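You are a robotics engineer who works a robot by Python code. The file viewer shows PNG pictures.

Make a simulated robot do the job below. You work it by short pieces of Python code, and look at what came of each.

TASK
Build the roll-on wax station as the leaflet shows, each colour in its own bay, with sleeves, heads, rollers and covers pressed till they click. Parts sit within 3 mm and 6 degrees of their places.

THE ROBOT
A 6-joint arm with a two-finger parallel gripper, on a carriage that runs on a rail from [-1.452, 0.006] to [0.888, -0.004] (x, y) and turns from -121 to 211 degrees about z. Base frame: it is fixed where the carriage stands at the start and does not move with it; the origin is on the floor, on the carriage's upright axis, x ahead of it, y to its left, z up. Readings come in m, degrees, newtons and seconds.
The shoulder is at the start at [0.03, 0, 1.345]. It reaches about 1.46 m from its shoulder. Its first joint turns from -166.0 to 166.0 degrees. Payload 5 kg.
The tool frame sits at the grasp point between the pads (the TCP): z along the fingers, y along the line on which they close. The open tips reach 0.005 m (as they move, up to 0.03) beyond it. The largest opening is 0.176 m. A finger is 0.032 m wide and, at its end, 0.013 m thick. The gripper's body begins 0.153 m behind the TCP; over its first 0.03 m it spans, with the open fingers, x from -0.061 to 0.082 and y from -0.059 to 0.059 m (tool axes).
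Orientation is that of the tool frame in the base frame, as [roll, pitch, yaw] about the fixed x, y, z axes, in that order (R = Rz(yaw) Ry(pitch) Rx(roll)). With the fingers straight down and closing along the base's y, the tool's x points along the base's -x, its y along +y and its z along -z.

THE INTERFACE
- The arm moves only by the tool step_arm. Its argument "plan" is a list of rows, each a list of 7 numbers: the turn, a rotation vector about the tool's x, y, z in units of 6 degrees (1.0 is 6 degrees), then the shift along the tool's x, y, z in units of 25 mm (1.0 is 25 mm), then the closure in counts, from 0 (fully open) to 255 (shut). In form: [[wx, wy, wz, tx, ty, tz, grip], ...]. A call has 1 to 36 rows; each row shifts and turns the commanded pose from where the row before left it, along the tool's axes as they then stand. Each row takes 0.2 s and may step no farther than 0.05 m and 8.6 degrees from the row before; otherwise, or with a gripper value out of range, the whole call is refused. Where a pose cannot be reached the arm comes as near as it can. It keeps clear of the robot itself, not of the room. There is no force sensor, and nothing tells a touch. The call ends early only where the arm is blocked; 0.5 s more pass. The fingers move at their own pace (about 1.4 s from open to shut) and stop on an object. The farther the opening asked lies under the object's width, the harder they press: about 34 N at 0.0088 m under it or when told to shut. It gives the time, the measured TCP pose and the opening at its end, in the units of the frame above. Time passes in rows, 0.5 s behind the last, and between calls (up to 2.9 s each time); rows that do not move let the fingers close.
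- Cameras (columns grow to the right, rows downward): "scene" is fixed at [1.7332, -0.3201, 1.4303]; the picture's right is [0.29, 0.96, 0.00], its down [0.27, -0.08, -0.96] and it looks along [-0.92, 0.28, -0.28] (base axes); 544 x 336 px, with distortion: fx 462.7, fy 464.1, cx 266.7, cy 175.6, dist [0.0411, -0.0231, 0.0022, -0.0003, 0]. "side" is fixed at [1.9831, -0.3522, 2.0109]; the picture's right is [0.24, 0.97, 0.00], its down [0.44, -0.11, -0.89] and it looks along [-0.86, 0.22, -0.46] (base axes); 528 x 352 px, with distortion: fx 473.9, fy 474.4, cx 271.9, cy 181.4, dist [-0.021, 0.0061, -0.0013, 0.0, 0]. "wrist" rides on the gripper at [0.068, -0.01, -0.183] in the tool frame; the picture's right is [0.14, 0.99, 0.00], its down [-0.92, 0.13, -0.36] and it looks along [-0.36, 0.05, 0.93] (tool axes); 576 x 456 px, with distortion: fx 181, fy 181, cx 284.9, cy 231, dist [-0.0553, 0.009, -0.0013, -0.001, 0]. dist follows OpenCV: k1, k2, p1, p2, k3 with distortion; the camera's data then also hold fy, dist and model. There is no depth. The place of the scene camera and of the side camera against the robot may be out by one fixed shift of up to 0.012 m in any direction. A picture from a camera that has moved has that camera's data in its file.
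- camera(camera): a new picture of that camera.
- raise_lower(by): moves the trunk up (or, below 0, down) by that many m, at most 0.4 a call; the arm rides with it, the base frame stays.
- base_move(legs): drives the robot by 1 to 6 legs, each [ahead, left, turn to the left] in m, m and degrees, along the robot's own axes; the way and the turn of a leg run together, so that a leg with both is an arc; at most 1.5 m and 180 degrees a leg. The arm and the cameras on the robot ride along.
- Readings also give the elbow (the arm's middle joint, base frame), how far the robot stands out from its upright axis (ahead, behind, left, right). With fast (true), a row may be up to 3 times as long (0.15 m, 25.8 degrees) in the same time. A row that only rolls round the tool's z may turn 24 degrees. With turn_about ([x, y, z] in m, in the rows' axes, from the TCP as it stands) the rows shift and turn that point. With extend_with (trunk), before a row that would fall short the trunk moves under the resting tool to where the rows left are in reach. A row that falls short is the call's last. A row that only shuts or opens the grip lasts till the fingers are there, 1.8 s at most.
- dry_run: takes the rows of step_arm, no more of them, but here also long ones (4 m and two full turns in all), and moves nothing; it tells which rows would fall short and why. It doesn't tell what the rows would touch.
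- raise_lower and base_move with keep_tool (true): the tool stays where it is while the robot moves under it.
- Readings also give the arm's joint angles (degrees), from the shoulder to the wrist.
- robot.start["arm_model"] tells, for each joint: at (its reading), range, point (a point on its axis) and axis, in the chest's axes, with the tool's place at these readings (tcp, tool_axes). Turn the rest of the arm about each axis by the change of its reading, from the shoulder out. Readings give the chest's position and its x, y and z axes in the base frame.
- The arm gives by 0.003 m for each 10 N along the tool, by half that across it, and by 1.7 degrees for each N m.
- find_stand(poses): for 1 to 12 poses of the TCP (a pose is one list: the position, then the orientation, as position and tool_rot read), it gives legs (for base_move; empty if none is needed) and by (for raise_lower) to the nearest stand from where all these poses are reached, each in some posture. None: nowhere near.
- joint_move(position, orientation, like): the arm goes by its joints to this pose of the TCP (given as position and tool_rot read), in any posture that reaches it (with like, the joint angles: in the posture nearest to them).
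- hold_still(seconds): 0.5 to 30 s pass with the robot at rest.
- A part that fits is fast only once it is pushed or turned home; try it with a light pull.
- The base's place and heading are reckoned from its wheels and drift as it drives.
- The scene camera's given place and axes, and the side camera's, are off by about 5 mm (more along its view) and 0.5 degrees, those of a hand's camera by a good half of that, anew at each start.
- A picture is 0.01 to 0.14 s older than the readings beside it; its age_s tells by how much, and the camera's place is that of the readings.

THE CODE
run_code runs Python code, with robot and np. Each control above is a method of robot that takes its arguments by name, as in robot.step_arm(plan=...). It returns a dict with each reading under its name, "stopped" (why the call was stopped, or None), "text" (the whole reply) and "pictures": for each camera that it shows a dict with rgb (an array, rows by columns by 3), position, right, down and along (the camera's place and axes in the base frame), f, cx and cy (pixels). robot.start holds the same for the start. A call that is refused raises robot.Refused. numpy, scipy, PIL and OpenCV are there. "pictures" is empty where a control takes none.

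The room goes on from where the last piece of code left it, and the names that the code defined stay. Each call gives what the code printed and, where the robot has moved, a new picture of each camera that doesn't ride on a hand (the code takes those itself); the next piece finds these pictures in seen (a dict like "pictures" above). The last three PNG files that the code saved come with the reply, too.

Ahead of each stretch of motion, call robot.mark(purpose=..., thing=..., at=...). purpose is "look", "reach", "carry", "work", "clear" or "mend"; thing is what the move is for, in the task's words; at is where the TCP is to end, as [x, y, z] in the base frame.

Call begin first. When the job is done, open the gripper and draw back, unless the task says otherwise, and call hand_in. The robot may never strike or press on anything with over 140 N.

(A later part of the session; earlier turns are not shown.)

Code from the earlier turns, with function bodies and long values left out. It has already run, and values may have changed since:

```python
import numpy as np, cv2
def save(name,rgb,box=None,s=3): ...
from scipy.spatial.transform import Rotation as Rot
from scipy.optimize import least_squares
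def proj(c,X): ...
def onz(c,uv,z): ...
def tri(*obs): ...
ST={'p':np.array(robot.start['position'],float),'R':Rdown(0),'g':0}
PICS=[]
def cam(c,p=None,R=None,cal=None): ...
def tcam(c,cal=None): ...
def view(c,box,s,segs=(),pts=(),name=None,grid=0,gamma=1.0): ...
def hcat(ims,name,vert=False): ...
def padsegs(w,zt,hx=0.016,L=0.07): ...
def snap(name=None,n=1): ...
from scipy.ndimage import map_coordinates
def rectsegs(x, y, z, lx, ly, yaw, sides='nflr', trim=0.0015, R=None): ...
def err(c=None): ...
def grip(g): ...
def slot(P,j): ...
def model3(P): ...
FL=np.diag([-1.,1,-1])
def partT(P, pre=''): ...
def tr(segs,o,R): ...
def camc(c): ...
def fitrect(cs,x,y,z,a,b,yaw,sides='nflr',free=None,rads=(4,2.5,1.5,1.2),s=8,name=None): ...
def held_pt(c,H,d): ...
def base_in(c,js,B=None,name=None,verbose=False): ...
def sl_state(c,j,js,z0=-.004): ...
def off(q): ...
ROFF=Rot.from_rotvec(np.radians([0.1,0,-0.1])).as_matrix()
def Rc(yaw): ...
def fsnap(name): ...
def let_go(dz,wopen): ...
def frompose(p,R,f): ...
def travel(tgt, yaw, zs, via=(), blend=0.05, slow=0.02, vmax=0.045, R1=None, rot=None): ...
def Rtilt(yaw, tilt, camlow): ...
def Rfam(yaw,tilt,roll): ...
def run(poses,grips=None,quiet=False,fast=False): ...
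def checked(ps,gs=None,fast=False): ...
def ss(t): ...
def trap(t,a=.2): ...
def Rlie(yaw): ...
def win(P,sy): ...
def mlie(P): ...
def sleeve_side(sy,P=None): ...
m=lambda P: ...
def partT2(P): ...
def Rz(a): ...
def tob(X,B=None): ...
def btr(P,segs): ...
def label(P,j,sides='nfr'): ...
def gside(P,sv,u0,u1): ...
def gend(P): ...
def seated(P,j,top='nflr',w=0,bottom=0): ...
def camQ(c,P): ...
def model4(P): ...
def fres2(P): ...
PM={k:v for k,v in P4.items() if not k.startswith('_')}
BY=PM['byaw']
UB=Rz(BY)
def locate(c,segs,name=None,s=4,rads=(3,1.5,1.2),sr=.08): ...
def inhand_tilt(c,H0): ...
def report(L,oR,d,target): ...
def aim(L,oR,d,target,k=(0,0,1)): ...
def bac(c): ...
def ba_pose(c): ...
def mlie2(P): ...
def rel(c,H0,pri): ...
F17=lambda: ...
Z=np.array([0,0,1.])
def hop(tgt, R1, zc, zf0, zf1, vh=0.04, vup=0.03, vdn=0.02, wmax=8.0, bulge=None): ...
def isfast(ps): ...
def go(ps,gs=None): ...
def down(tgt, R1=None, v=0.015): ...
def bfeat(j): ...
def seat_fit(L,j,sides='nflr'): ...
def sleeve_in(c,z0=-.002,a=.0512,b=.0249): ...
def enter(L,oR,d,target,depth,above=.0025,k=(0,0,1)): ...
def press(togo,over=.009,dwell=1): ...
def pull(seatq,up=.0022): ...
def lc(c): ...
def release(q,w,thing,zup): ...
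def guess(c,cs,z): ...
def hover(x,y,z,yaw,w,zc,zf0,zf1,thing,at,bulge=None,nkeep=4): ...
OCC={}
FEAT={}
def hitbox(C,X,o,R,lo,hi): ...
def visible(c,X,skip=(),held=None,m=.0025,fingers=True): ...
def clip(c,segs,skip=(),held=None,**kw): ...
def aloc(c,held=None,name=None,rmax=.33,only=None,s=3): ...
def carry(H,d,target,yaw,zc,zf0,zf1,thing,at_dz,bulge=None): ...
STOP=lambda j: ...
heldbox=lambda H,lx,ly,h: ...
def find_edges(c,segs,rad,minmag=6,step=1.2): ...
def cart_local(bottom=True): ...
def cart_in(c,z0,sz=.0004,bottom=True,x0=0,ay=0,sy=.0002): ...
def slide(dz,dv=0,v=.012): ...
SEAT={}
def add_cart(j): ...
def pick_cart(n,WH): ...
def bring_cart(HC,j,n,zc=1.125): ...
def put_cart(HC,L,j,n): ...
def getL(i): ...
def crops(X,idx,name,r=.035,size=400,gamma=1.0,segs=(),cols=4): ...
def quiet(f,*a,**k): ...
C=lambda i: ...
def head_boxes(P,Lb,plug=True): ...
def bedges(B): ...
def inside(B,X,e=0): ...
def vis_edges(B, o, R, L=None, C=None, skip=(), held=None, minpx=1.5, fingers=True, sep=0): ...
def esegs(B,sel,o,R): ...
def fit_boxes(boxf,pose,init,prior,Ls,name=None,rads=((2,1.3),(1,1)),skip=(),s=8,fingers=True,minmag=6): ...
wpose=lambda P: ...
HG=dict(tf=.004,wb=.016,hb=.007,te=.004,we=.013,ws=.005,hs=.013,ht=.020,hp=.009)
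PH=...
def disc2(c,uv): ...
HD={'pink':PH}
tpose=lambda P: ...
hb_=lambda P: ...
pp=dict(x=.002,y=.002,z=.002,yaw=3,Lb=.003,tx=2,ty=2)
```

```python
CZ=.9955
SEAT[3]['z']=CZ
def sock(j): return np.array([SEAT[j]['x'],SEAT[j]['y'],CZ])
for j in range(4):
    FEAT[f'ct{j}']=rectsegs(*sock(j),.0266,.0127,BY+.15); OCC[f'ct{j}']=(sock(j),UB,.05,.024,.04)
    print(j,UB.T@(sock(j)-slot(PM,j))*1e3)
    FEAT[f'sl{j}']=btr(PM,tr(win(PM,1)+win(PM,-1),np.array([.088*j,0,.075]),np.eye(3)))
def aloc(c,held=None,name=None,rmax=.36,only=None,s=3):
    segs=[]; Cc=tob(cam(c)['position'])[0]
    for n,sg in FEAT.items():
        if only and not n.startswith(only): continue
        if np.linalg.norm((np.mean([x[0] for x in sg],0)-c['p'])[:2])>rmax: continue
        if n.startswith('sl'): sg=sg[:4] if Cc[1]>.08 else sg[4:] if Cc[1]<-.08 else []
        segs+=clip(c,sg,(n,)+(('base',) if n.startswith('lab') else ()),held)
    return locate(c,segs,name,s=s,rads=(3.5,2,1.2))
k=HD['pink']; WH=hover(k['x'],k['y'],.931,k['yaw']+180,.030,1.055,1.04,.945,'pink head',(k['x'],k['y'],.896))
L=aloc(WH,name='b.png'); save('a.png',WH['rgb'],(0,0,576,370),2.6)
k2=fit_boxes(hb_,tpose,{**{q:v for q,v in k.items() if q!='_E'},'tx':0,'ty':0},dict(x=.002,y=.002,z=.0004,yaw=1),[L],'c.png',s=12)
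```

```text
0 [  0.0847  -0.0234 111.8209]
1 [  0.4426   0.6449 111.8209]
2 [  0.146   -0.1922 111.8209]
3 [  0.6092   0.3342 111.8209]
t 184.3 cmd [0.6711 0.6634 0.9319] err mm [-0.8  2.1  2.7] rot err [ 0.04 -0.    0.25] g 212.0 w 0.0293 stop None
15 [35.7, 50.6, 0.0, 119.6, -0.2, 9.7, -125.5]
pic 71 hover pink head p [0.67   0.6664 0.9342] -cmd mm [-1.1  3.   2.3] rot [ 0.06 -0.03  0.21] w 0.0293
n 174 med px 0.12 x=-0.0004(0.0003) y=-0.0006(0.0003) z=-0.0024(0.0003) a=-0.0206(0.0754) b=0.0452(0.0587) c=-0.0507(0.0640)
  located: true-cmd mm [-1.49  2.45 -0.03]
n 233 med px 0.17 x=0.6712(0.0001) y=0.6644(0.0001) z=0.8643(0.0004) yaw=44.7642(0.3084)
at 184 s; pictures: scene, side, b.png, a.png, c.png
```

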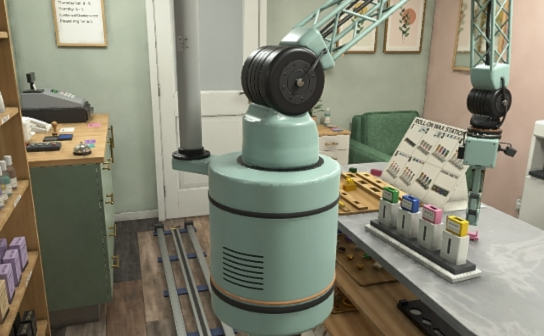

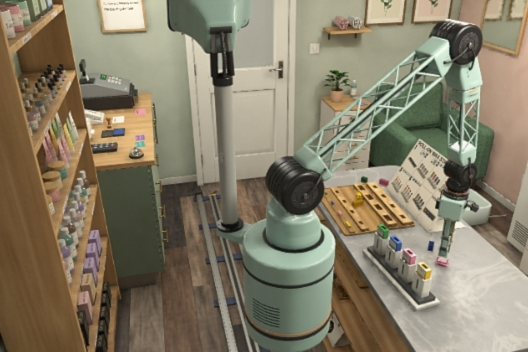

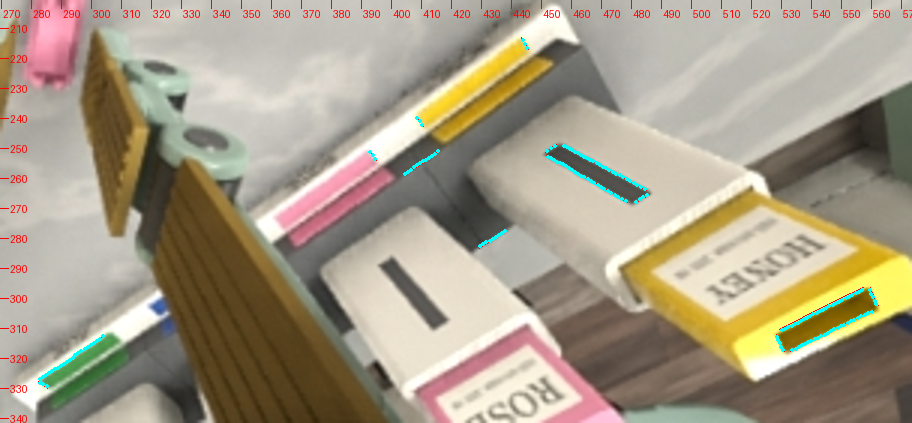

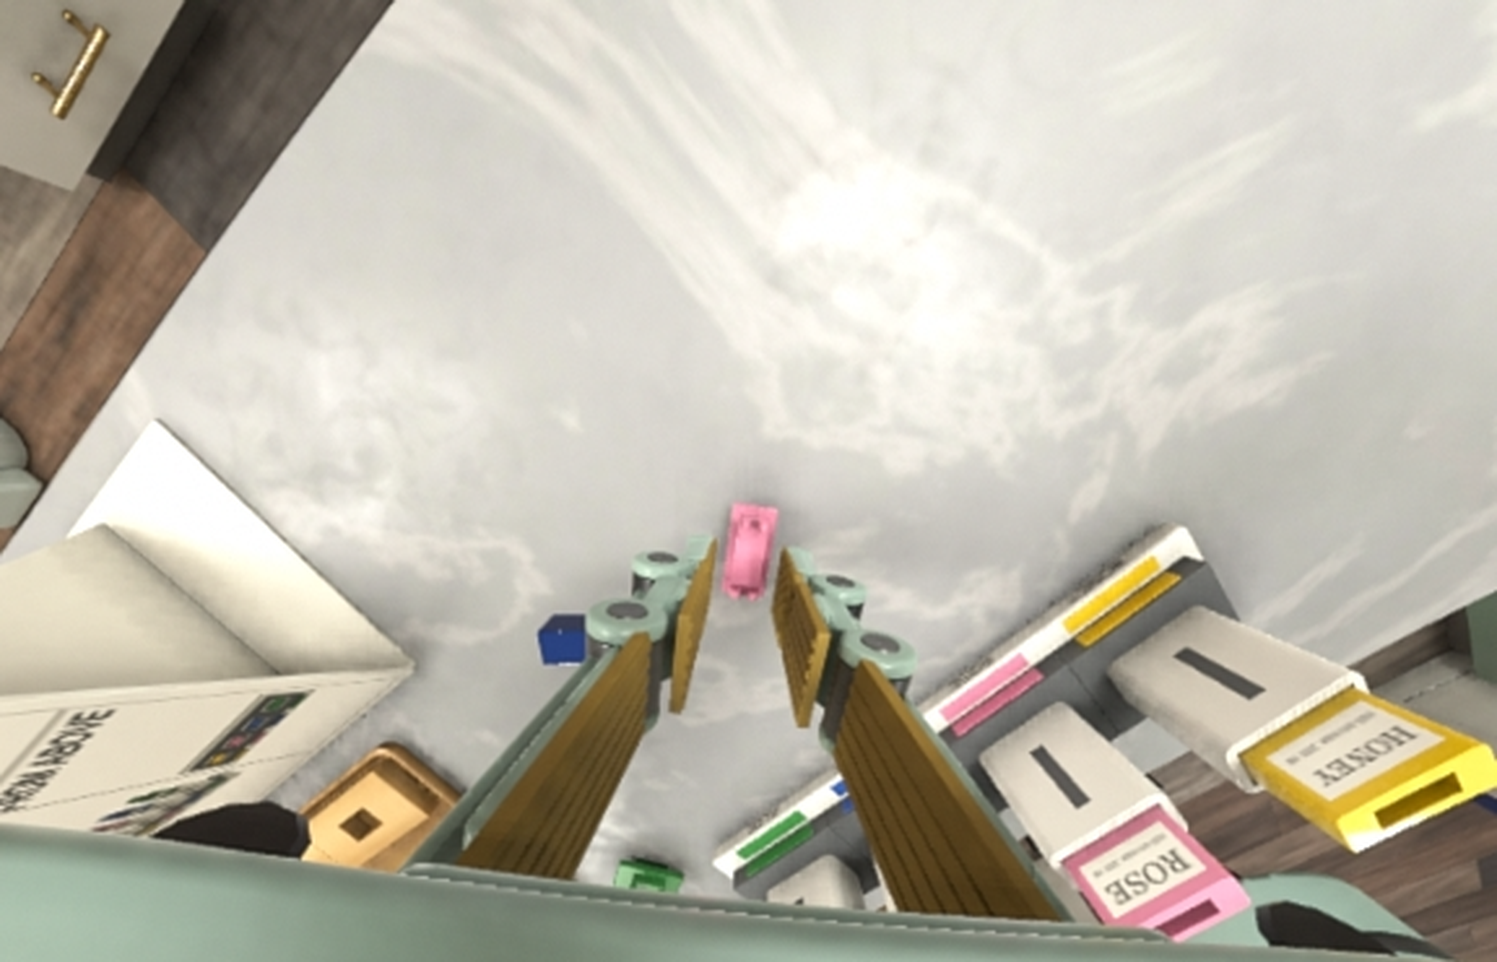

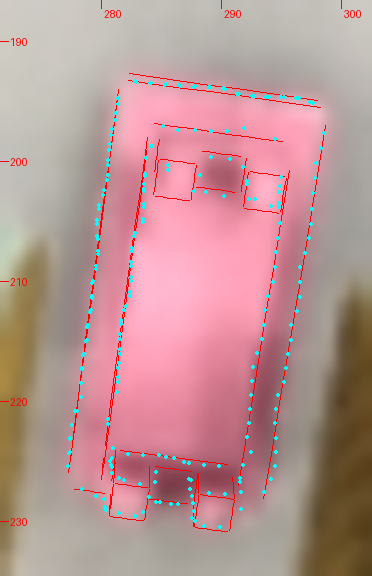

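```python
def curyaw(): 
    R=ROFF.T@ST['R']; return np.degrees(np.arctan2(-R[1,0],-R[0,0]))
def near180(y): c=curyaw(); return c+(y-c+90)%180-90
def tool_L(c):
    d=dict(c); d['p']=np.zeros(3); d['R']=np.eye(3); d.setdefault('_f',np.asarray(c['rgb']).astype(np.float32)); return d
def head_in(c,Lb,H0,pri,name=None,fingers=True):
    L=tool_L(c); sv=dict(OCC); OCC.clear()
    try: return fit_boxes(lambda P:head_boxes(HG,Lb,False),partT,{k:H0[k] for k in('x','y','z','ax','ay','az')},pri,[L],name,s=12,fingers=fingers,rads=((1.5,1.2),(1,1)))
    finally: OCC.update(sv)
def in_tool(L,o,R):
    if (L['R'].T@R)[0,0]>0: R=R@Rz(180)
    p=L['R'].T@(o-L['p']); a=np.degrees(Rot.from_matrix(L['R'].T@R@FL.T).as_rotvec()); return dict(x=p[0],y=p[1],z=p[2],ax=a[0],ay=a[1],az=a[2])
def pr(H): print('  in tool',{k:round(float(H[k])*(1e3 if len(k)==1 else 1),2) for k in('x','y','z','ax','ay','az')})
t=np.array([k2['x'],k2['y'],k2['z']+.0317])
go(down(t-err(L),Rc(near180(k2['yaw'])),v=.010))
c=snap('around pink head'); L=aloc(c); H0=in_tool(L,*tpose(k2)); pr(H0)
H0=head_in(c,.041,H0,dict(x=.001,y=.001,z=.0004,az=.5),'a.png'); pr(H0)
```

```text
t 185.7 cmd [0.6726 0.662  0.896 ] err mm [-2.1  2.2  0.3] rot err [ 0.04 -0.    0.14] g 212.0 w 0.0293 stop None
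pic 72 around pink head p [0.6714 0.6655 0.8958] -cmd mm [-1.2  3.5 -0.2] rot [0.25 0.02 0.14] w 0.0293
n 115 med px 0.11 x=-0.0004(0.0004) y=-0.0006(0.0005) z=0.0005(0.0005) a=-0.0339(0.0751) b=-0.0494(0.0645) c=-0.0608(0.0671)
  located: true-cmd mm [-1.65  2.87  0.3 ]
  in tool {'x': -0.32, 'y': 0.52, 'z': 32.03, 'ax': -0.2, 'ay': -0.24, 'az': -0.02}
n 220 med px 0.28 x=-0.0008(0.0002) y=0.0007(0.0001) z=0.0322(0.0004) az=-0.0093(0.2796)
  in tool {'x': -0.76, 'y': 0.67, 'z': 32.22, 'ax': -0.2, 'ay': -0.24, 'az': -0.01}
at 186 s; pictures: scene, side, a.png
```

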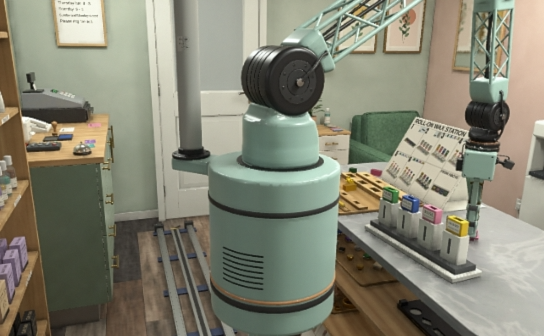

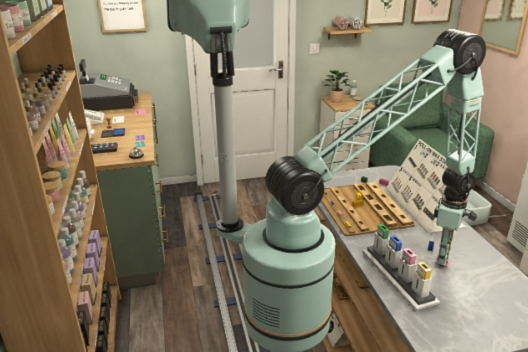

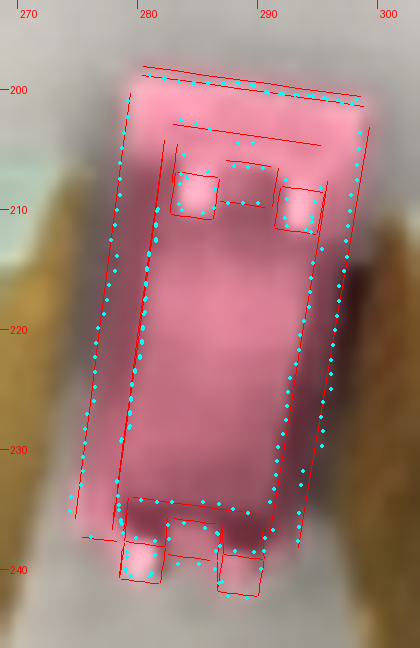

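```python
W72=c
grip(255); c=snap('held pink head')
HH=head_in(c,.041,dict(H0,y=0,az=0,ax=0),dict(x=.001,y=.0003,z=.0003,ay=.5),'a.png'); pr(HH)
hcat([view(W72,(255,185,320,260),10),view(c,(255,185,320,260),10)],'b.png')
```

```text
t 186.4 cmd [0.6726 0.662  0.896 ] err mm [-2.1  1.7  0.4] rot err [ 0.04 -0.    0.14] g 255 w 0.0161 stop None
pic 73 held pink head p [0.6715 0.6663 0.8968] -cmd mm [-1.1  4.3  0.9] rot [ 0.23 -0.06 -0.02] w 0.0161
n 111 med px 0.26 x=0.0000(0.0002) y=-0.0001(0.0001) z=0.0322(0.0003) ay=-0.4624(0.4112)
  in tool {'x': 0.03, 'y': -0.11, 'z': 32.25, 'ax': 0.0, 'ay': -0.46, 'az': 0.0}
at 186 s; pictures: scene, side, a.png, b.png
```

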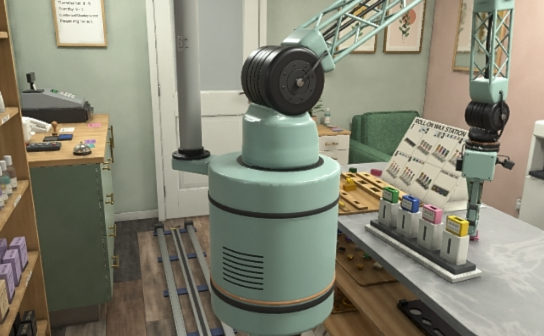

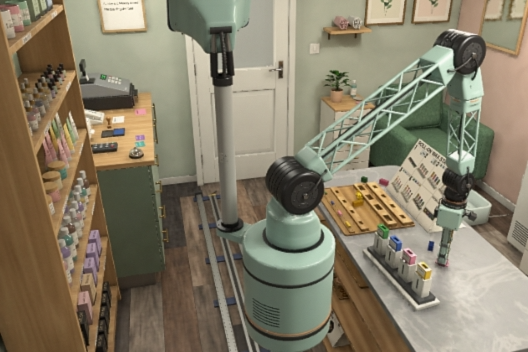

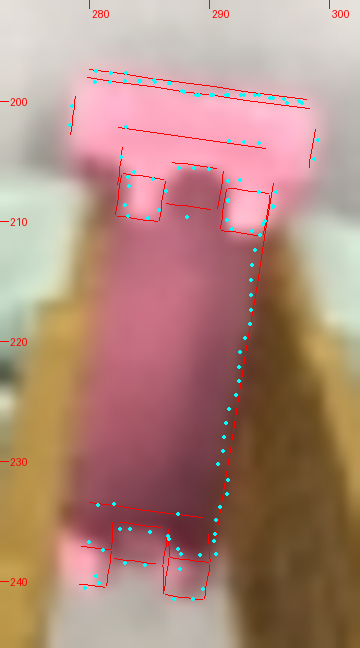

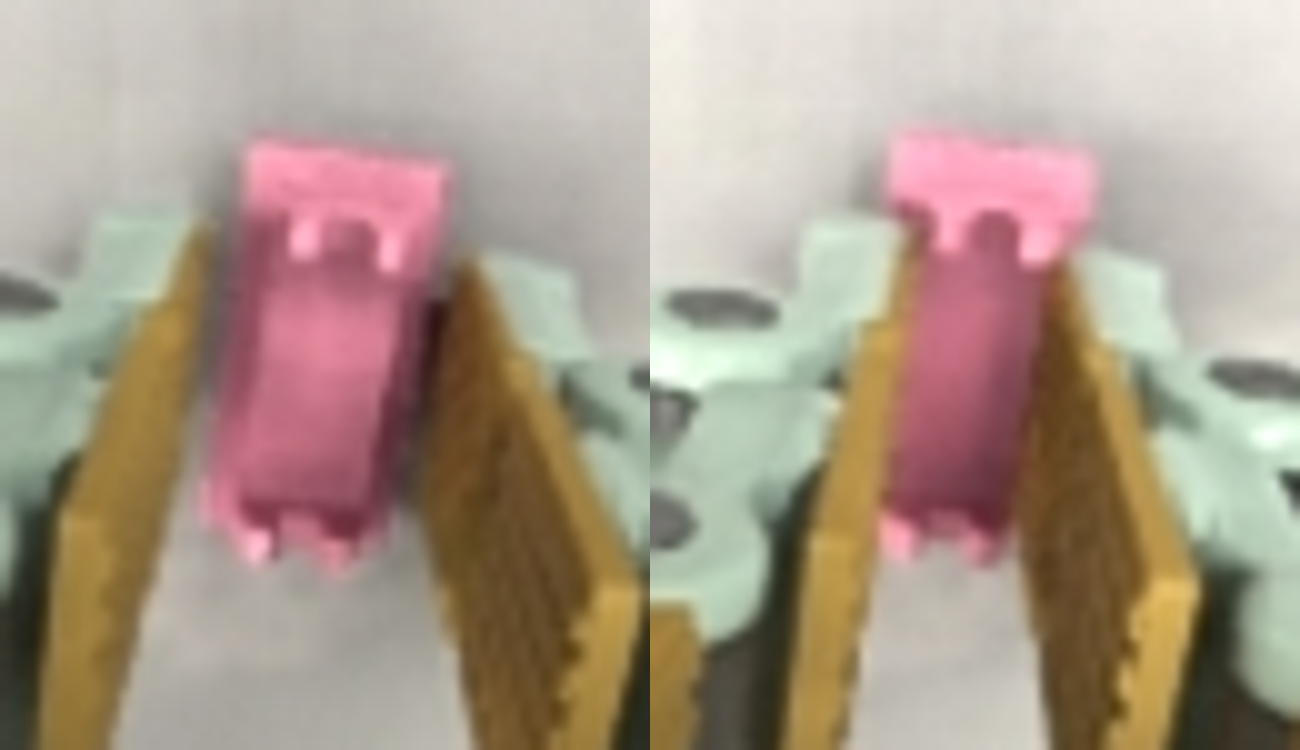

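```python
HP=.0145
def bring_head(HH,j,n,Lb,zc,zf0,yaw=None,bulge=None):
    WP=carry(HH,HP,sock(j)+Z*.006,BY+180 if yaw is None else yaw,zc,zf0,zc-.012,n+' head',.016,bulge=bulge)
    H=head_in(WP,Lb,HH,dict(x=.0007,z=.0002,ay=.3),'b.png'); pr(H)
    L=aloc(WP,heldbox(H,.05,.024,.005),'a.png',s=4); report(L,partT(H),HP,sock(j))
    o,R=partT(H); B=head_boxes(HG,Lb,False); o,R=L['p']+L['R']@o,L['R']@R
    sg=[(*s,'blue') for s in esegs(B,vis_edges(B,o,R,C=cam(L)['position']),o,R)]+rectsegs(*sock(j),.05,.024,BY)
    hcat([view(cam(L),(265,180,310,255),12,sg),view(cam(L),(265,180,310,255),12)],'c.png'); return H,L
HH,L=bring_head(HH,2,'pink',.041,1.068,.99)
```

```text
t 189.6 cmd [0.7406 0.4657 1.0479] err mm [-2.6  3.4  3.5] rot err [-0.31  0.08  0.24] g 255 w 0.0161 stop None
14 [40.4, 34.7, 0.0, 145.2, -1.9, 0.2, -90.0]
pic 74 pre pink head p [0.7387 0.4688 1.0489] -cmd mm [-1.9  3.1  1. ] rot [-0.03 -0.07  0.1 ] w 0.0161
n 114 med px 0.48 x=-0.0004(0.0001) z=0.0323(0.0002) ay=-0.6093(0.2765)
  in tool {'x': -0.42, 'y': -0.11, 'z': 32.27, 'ax': 0.0, 'ay': -0.61, 'az': 0.0}
n 177 med px 0.16 x=-0.0003(0.0002) y=-0.0001(0.0002) z=0.0004(0.0005) a=-0.1362(0.0610) b=0.0078(0.0739) c=0.0895(0.0504)
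  located: true-cmd mm [-2.23  3.01  1.4 ]
  part - target (u,v,z) mm [-1.43  1.33  7.03] tilt/yaw deg [-0.07  0.56  0.09]
at 190 s; pictures: scene, side, b.png, a.png, c.png
```

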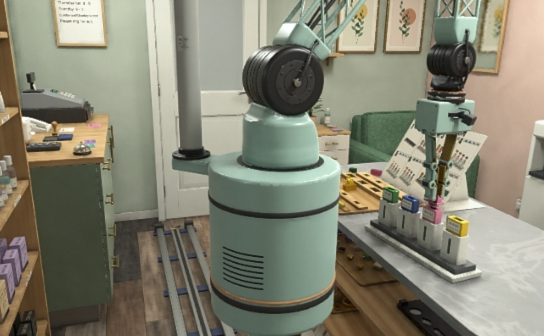

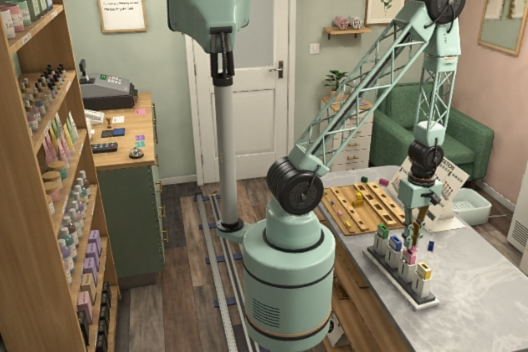

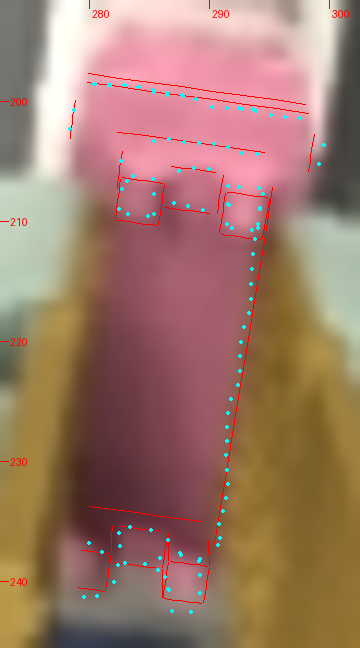

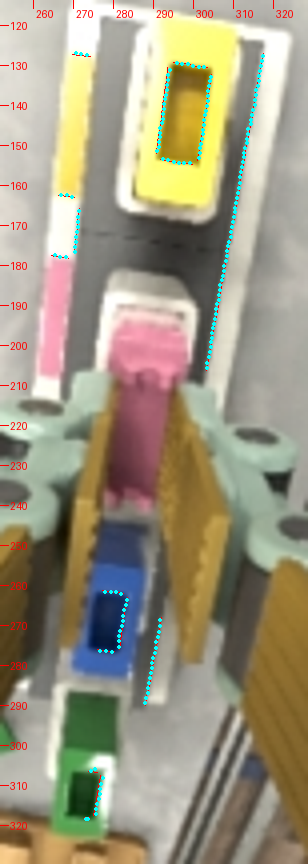

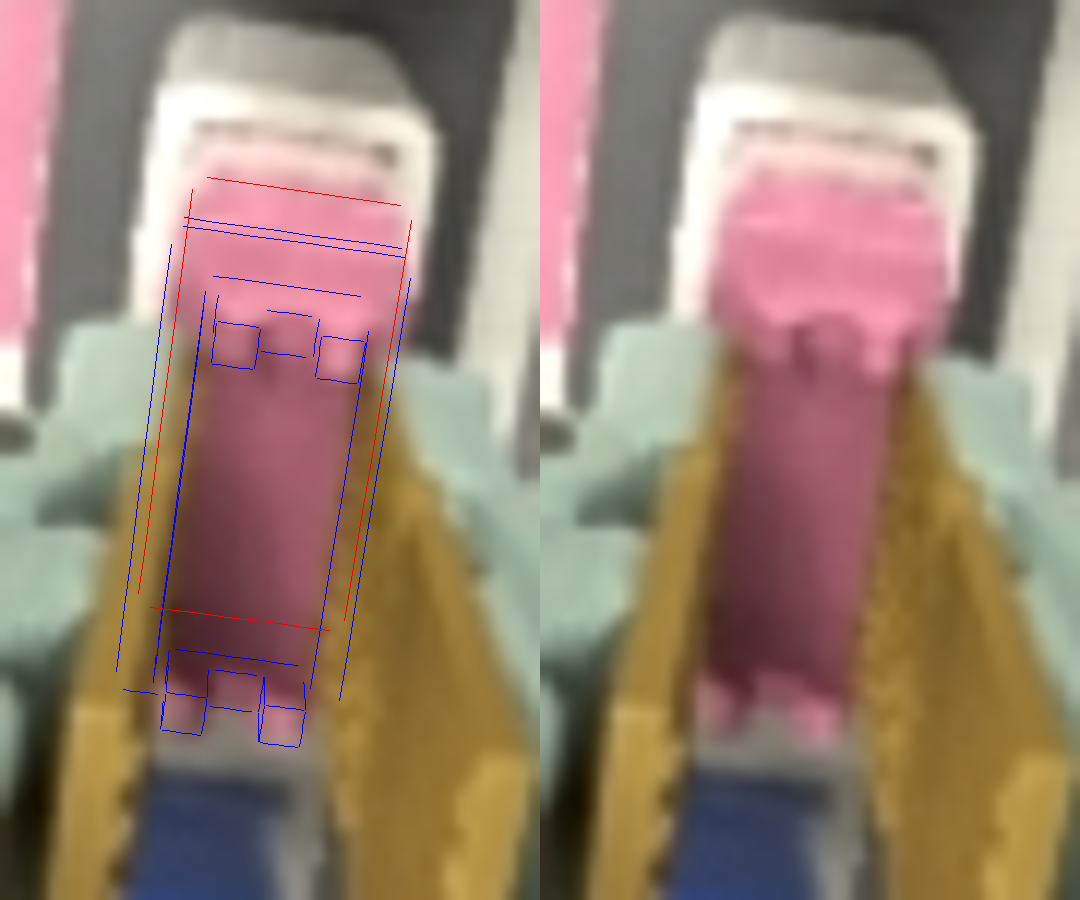

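```python
HH.update(x=-.0002,ay=-.3); e0=err(L)[2]; FEAT.pop('ct2')
enter(L,partT(HH),HP,sock(2),.005,above=.003)
c=snap('in pink head'); L=aloc(c,heldbox(HH,.05,.024,.005)); X,a=report(L,partT(HH),HP,sock(2)); print('resist',(err(L)[2]-e0)*1e3)
hcat([view(PICS[-2],(255,175,320,260),10),view(c,(255,175,320,260),10)],'b.png'); W75=c
```

```text
part - target (u,v,z) mm [-1.13  1.33  4.03] tilt/yaw deg [-0.07  0.25  0.09]
t 190.9 cmd [0.7419 0.4645 1.0359] err mm [-2.2  1.9  3.7] rot err [-0.11  0.1   0.42] g 255 w 0.0161 stop None
pic 75 in pink head p [0.7401 0.4674 1.0401] -cmd mm [-1.8  2.8  4.3] rot [-0.04  0.05  0.3 ] w 0.0161
n 175 med px 0.14 x=0.0003(0.0002) y=-0.0002(0.0001) z=0.0001(0.0007) a=-0.0684(0.0599) b=0.0023(0.0742) c=0.0260(0.0477)
  located: true-cmd mm [-1.54  2.56  4.39]
  part - target (u,v,z) mm [ 0.56 -0.46 -2.01] tilt/yaw deg [0.   0.35 0.14]
resist 2.987177456205359
at 191 s; pictures: scene, side, b.png
```

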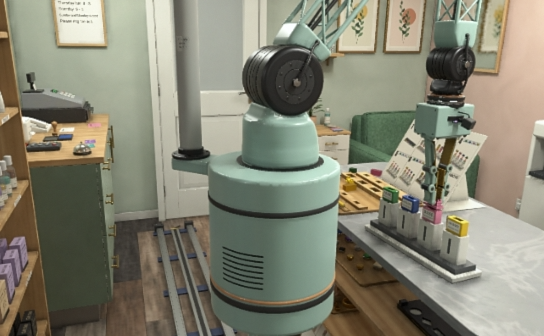

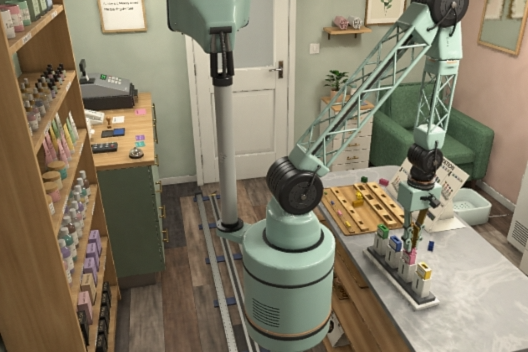

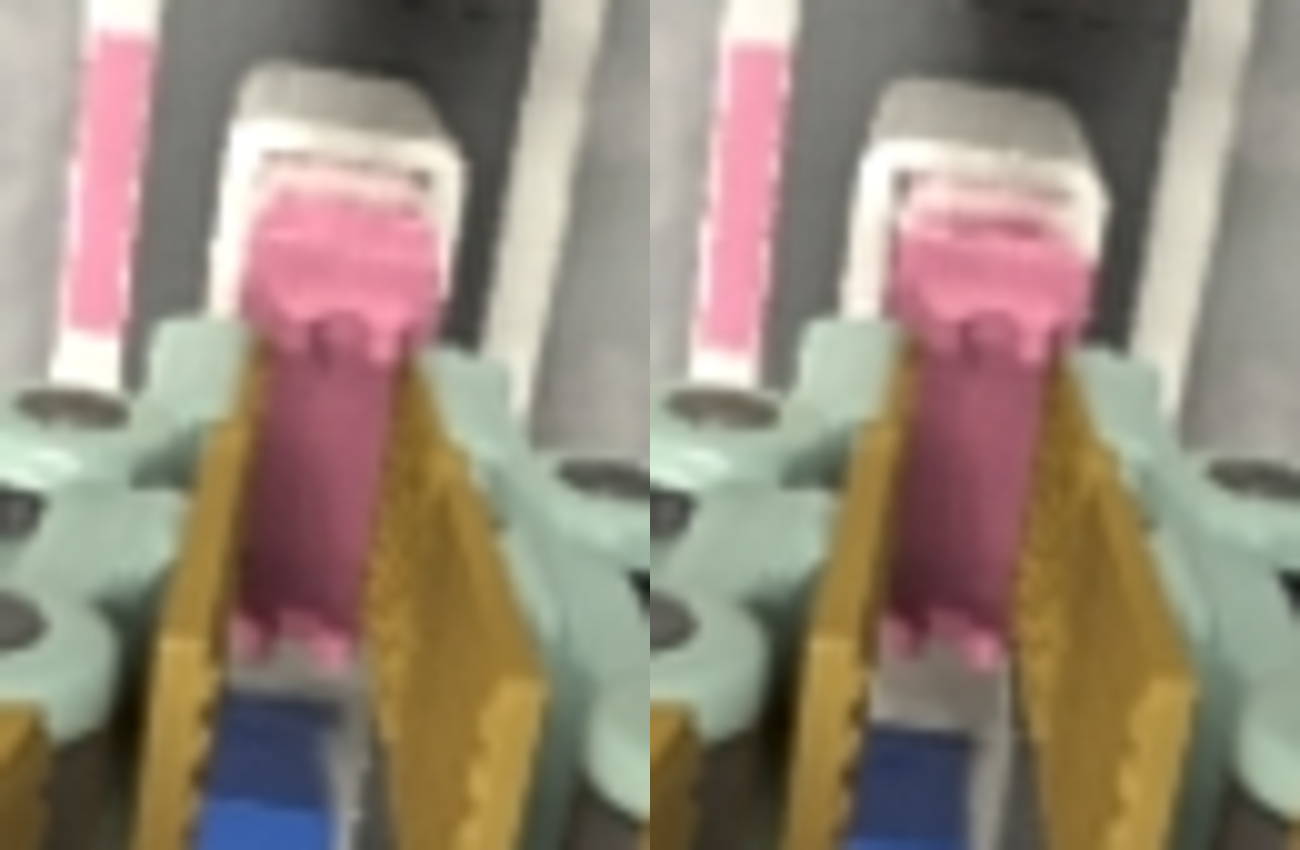

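```python
def avgpic(c,n=6):
    a=[np.asarray(robot.camera(camera='wrist')['pictures']['wrist']['rgb']).astype(np.float32) for _ in range(n)]
    d=dict(c); d['_f']=np.mean(a,0); d['rgb']=np.round(d['_f']).astype(np.uint8); return d
La=avgpic(L); o,R=partT(HH); B=head_boxes(HG,.041,True); o,R=L['p']+L['R']@o,L['R']@R
sg=[(*s,'blue') for s in esegs(B,vis_edges(B,o,R,C=cam(L)['position']),o,R)]+rectsegs(*sock(2),.05,.024,BY)+[(*s,'green') for s in seated(PM,2)]
hcat([view(cam(La),(272,180,304,215),24,sg),view(cam(La),(272,180,304,215),24,gamma=1.6)],'a.png')
sc=robot.camera(camera='scene')['pictures']['scene']; sd=robot.camera(camera='side')['pictures']['side']
hcat([view(sc,(412,185,462,235),16,grid=10),view(sd,(388,228,438,278),16,grid=10)],'b.png')
```

```text
at 191 s; pictures: a.png, b.png
```

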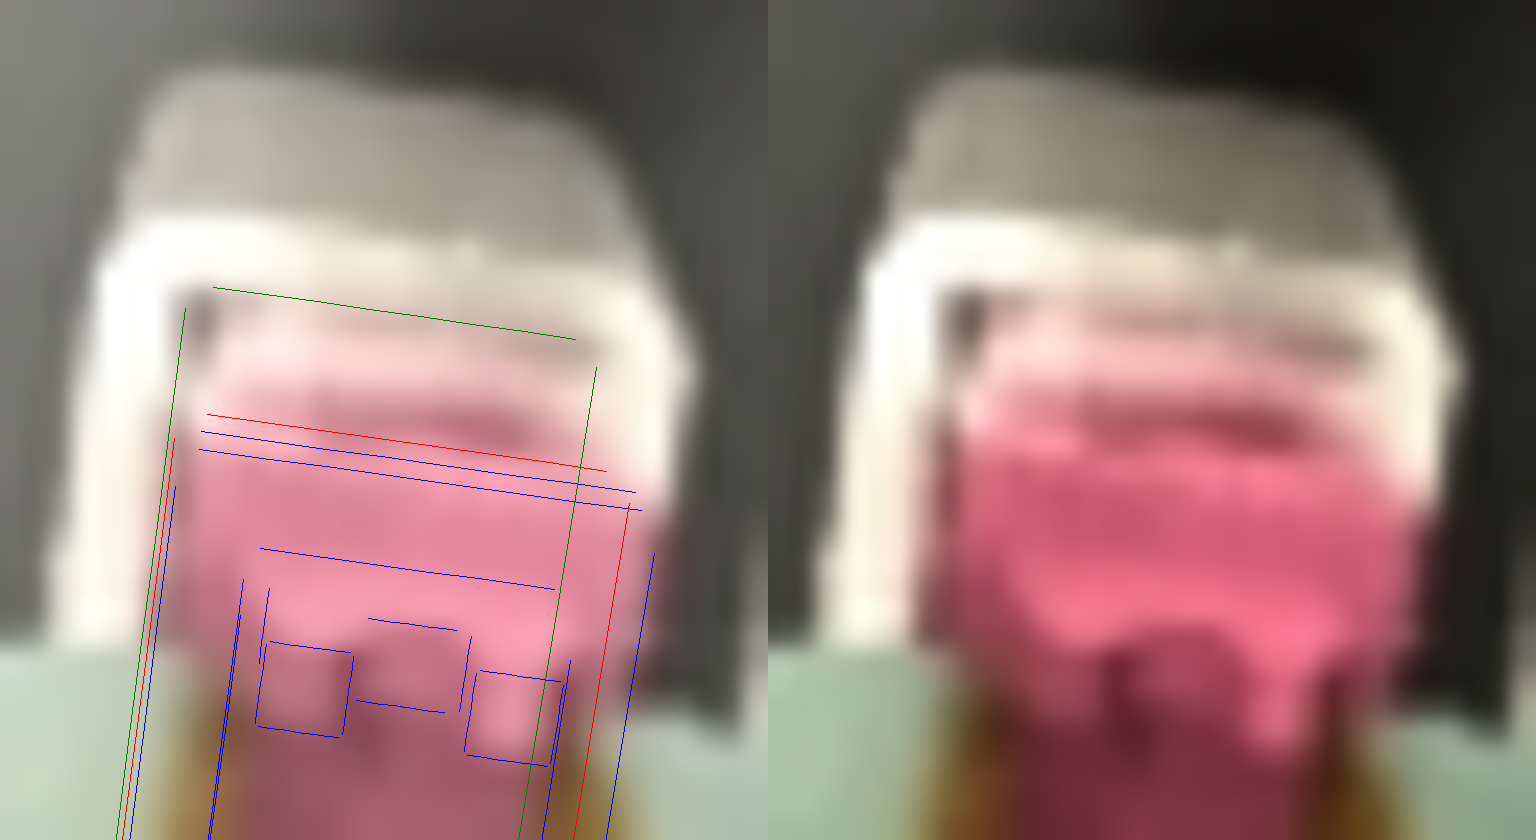

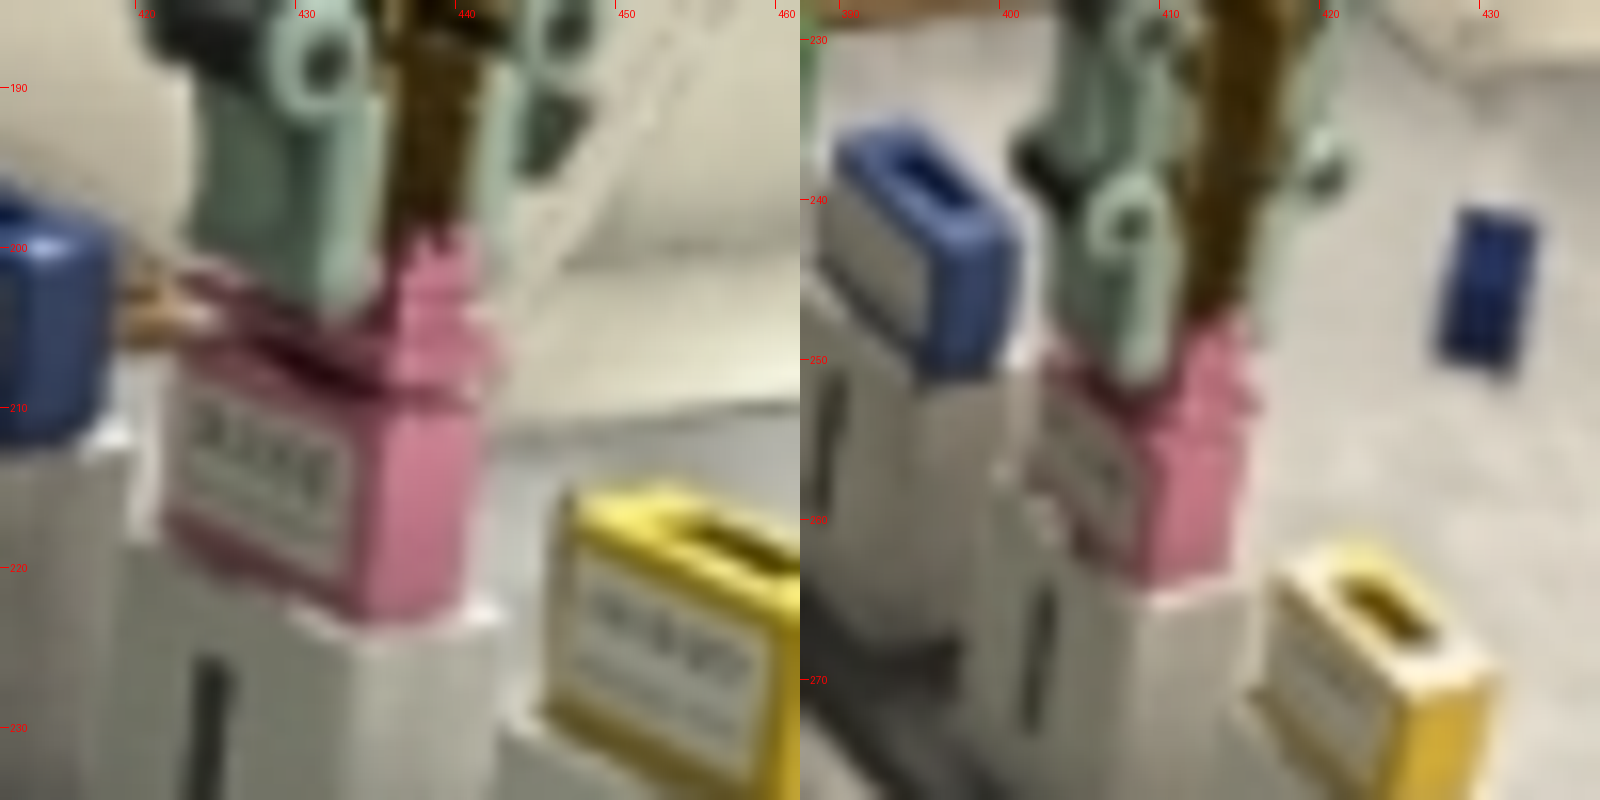

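```python
q=ST['p'].copy(); Q=ST['R'].copy(); d=UB@[-.0007,.0007,0]
run([(q+Z*.002+d*.5,Q),(q+Z*.0025+d,Q),(q+Z*.001+d,Q),(q-Z*.001+d,Q)])
c=snap('in2 pink head'); L=aloc(c,heldbox(HH,.05,.024,.005)); X,a=report(L,partT(HH),HP,sock(2)); print('resist',(err(L)[2]-e0)*1e3)
hcat([view(W75,(255,175,320,260),10),view(c,(255,175,320,260),10)],'b.png')
```

```text
t 192.2 cmd [0.7411 0.4652 1.0349] err mm [-2.3  2.3  3.4] rot err [0.19 0.13 0.12] g 255 w 0.0161 stop None
pic 76 in2 pink head p [0.7401 0.4677 1.0383] -cmd mm [-1.   2.6  3.4] rot [ 0.37 -0.09  0.17] w 0.0161
n 177 med px 0.15 x=-0.0007(0.0002) y=-0.0001(0.0001) z=0.0003(0.0006) a=-0.0930(0.0596) b=0.0174(0.0747) c=0.0610(0.0488)
  located: true-cmd mm [-1.71  2.49  3.7 ]
  part - target (u,v,z) mm [-0.18  0.49 -3.69] tilt/yaw deg [0.37 0.18 0.04]
resist 2.3068105188652765
at 192 s; pictures: scene, side, b.png
```

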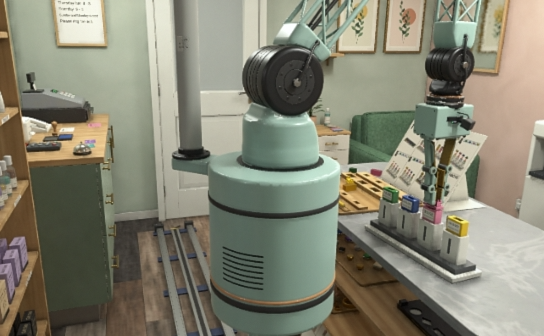

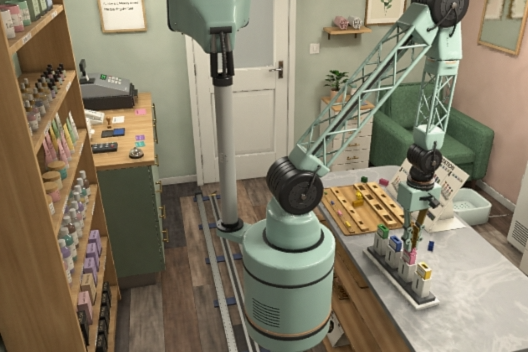

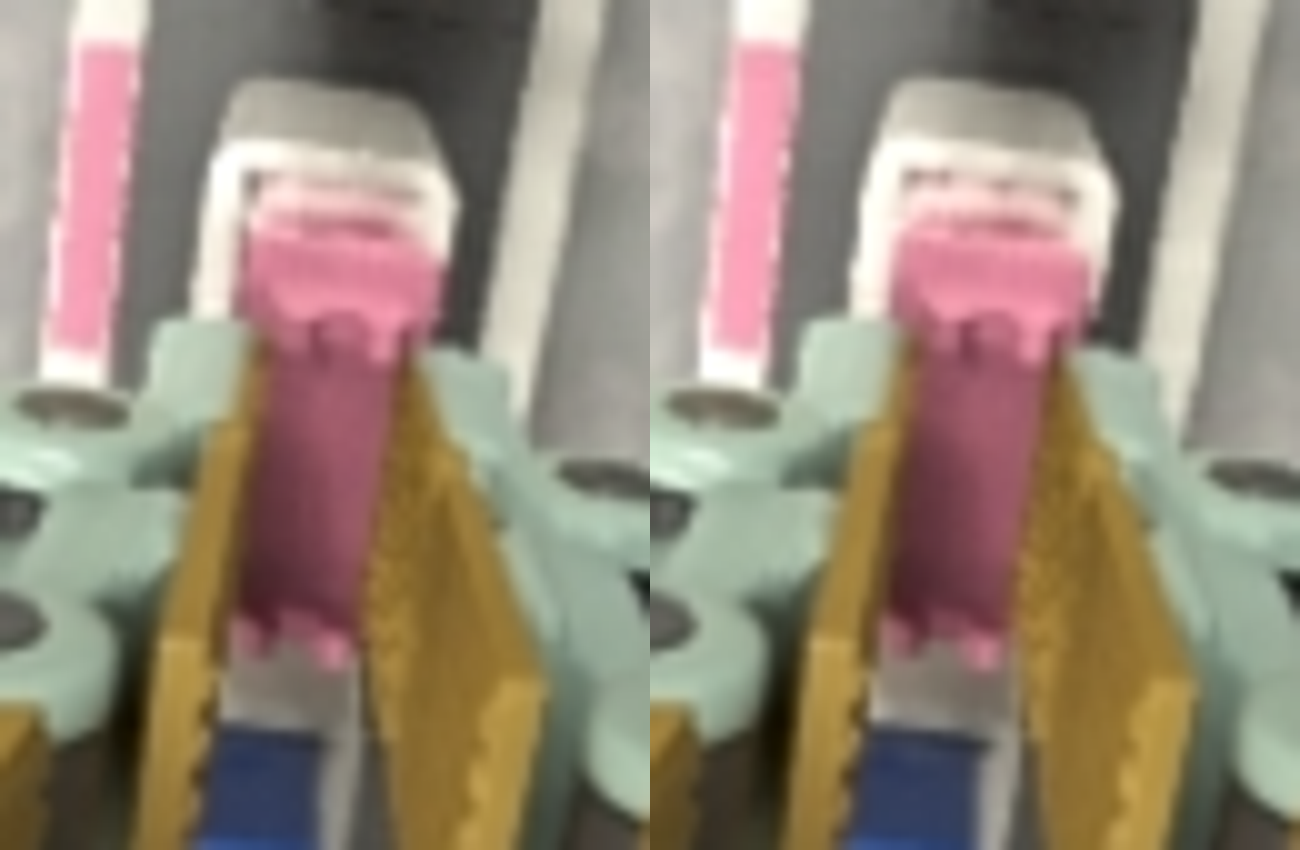

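```python
robot.mark(purpose='work',thing='pink head',at=list(map(float,L['p']-Z*.0063)))
ST['p']=ST['p']; q=ST['p'].copy(); d=UB@[0,-.0003,0]
run([(q+d-Z*z_,Q) for z_ in (.004,.008,.012,.015,.015)])
c=snap('press pink head'); L=aloc(c,heldbox(HH,.05,.024,.005)); H=head_in(c,.041,HH,dict(z=.002),'a.png'); pr(H); X,a=report(L,partT(H),HP,sock(2)); print('resist',(err(L)[2]-e0)*1e3); WPR=c; LPR=L
sc=robot.camera(camera='scene')['pictures']['scene']; SCP=sc
hcat([view(sc,(412,185,462,235),14,grid=10),view(c,(255,175,320,245),10)],'b.png')
```

```text
t 193.2 cmd [0.7411 0.4649 1.0199] err mm [-2.4  2.9 14.1] rot err [ 0.41 -0.05  0.22] g 255 w 0.0161 stop None
pic 77 press pink head p [0.7384 0.4675 1.0326] -cmd mm [-2.7  2.7 12.7] rot [ 0.58 -0.04  0.31] w 0.0161
n 178 med px 0.14 x=0.0011(0.0002) y=-0.0008(0.0001) z=0.0007(0.0005) a=-0.1319(0.0590) b=-0.0244(0.0735) c=-0.0330(0.0473)
  located: true-cmd mm [-1.61  1.91 13.38]
n 116 med px 0.4 z=0.0329(0.0004)
  in tool {'x': -0.2, 'y': -0.11, 'z': 32.93, 'ax': 0.0, 'ay': -0.3, 'az': 0.0}
  part - target (u,v,z) mm [-0.14 -0.25 -9.68] tilt/yaw deg [0.54 0.18 0.09]
resist 11.97741775026917
at 193 s; pictures: scene, side, a.png, b.png
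```

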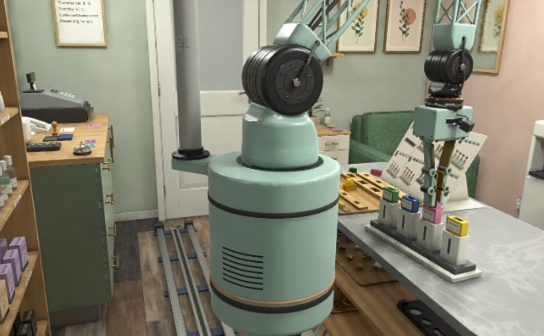

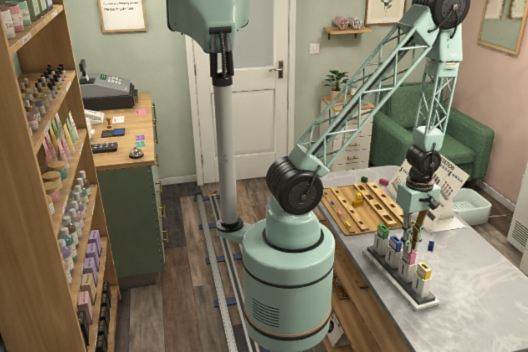

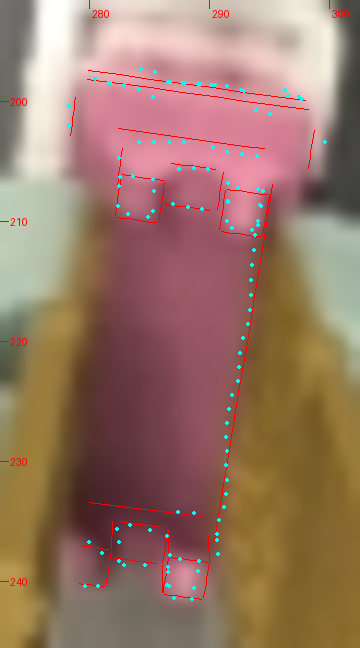

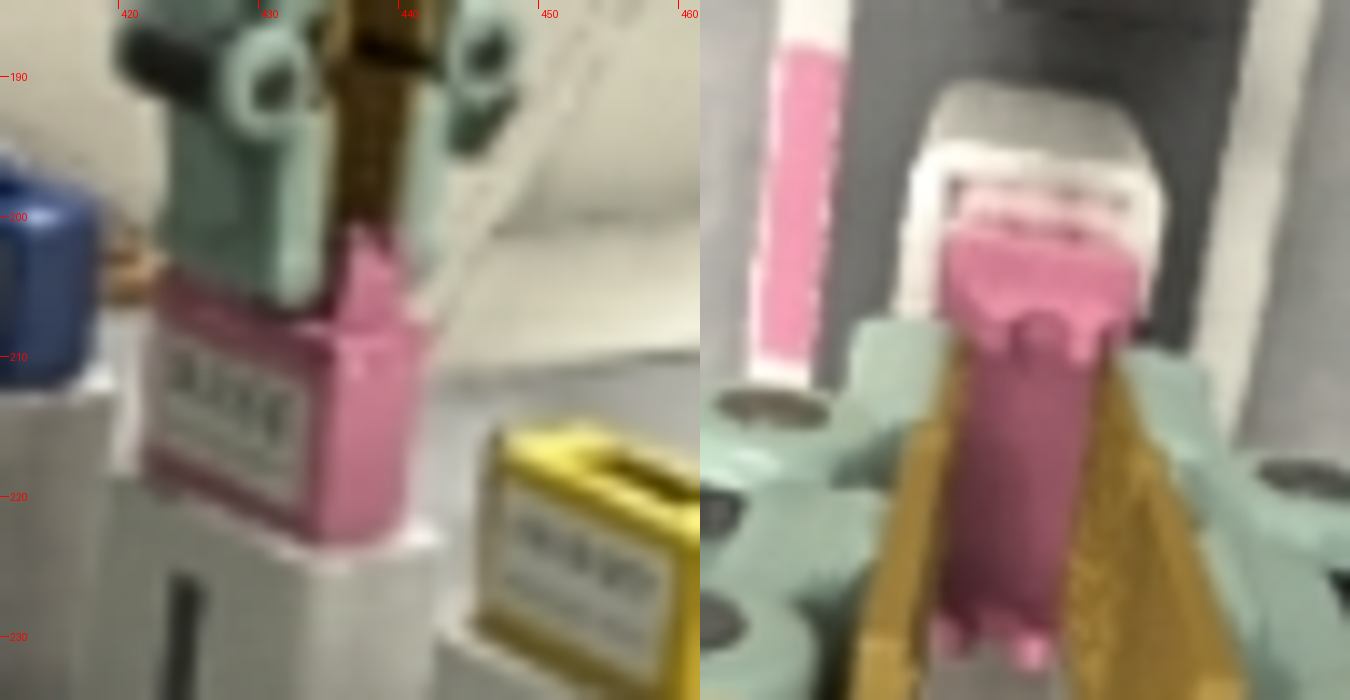

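```python
sq=LPR['pc']+Z*(err(LPR)[2]-.002)
pull(sq,.005)
c=snap('pull pink head'); L=aloc(c,heldbox(HH,.05,.024,.005)); X,a=report(L,partT(HH),HP,sock(2)); print('rose',(L['p'][2]-LPR['p'][2])*1e3)
sc=robot.camera(camera='scene')['pictures']['scene']
hcat([view(SCP,(412,185,462,235),14,grid=10),view(sc,(412,185,462,235),14,grid=10)],'a.png')
hcat([view(WPR,(255,175,320,245),10),view(c,(255,175,320,245),10)],'b.png')
```

```text
t 194.3 cmd [0.7411 0.4649 1.0362] err mm [-2.3  1.2  1.2] rot err [ 0.31 -0.06  0.22] g 255 w 0.0161 stop None
pic 78 pull pink head p [0.7384 0.4669 1.0366] -cmd mm [-2.7  2.   0.3] rot [ 0.45 -0.14  0.26] w 0.0161
n 176 med px 0.14 x=0.0010(0.0002) y=0.0002(0.0001) z=0.0002(0.0006) a=-0.1071(0.0594) b=-0.0004(0.0749) c=0.0098(0.0477)
  located: true-cmd mm [-1.71  2.19  0.51]
  part - target (u,v,z) mm [-0.16 -0.06 -5.51] tilt/yaw deg [0.43 0.12 0.08]
rose 3.5079708927283626
at 194 s; pictures: scene, side, a.png, b.png
```

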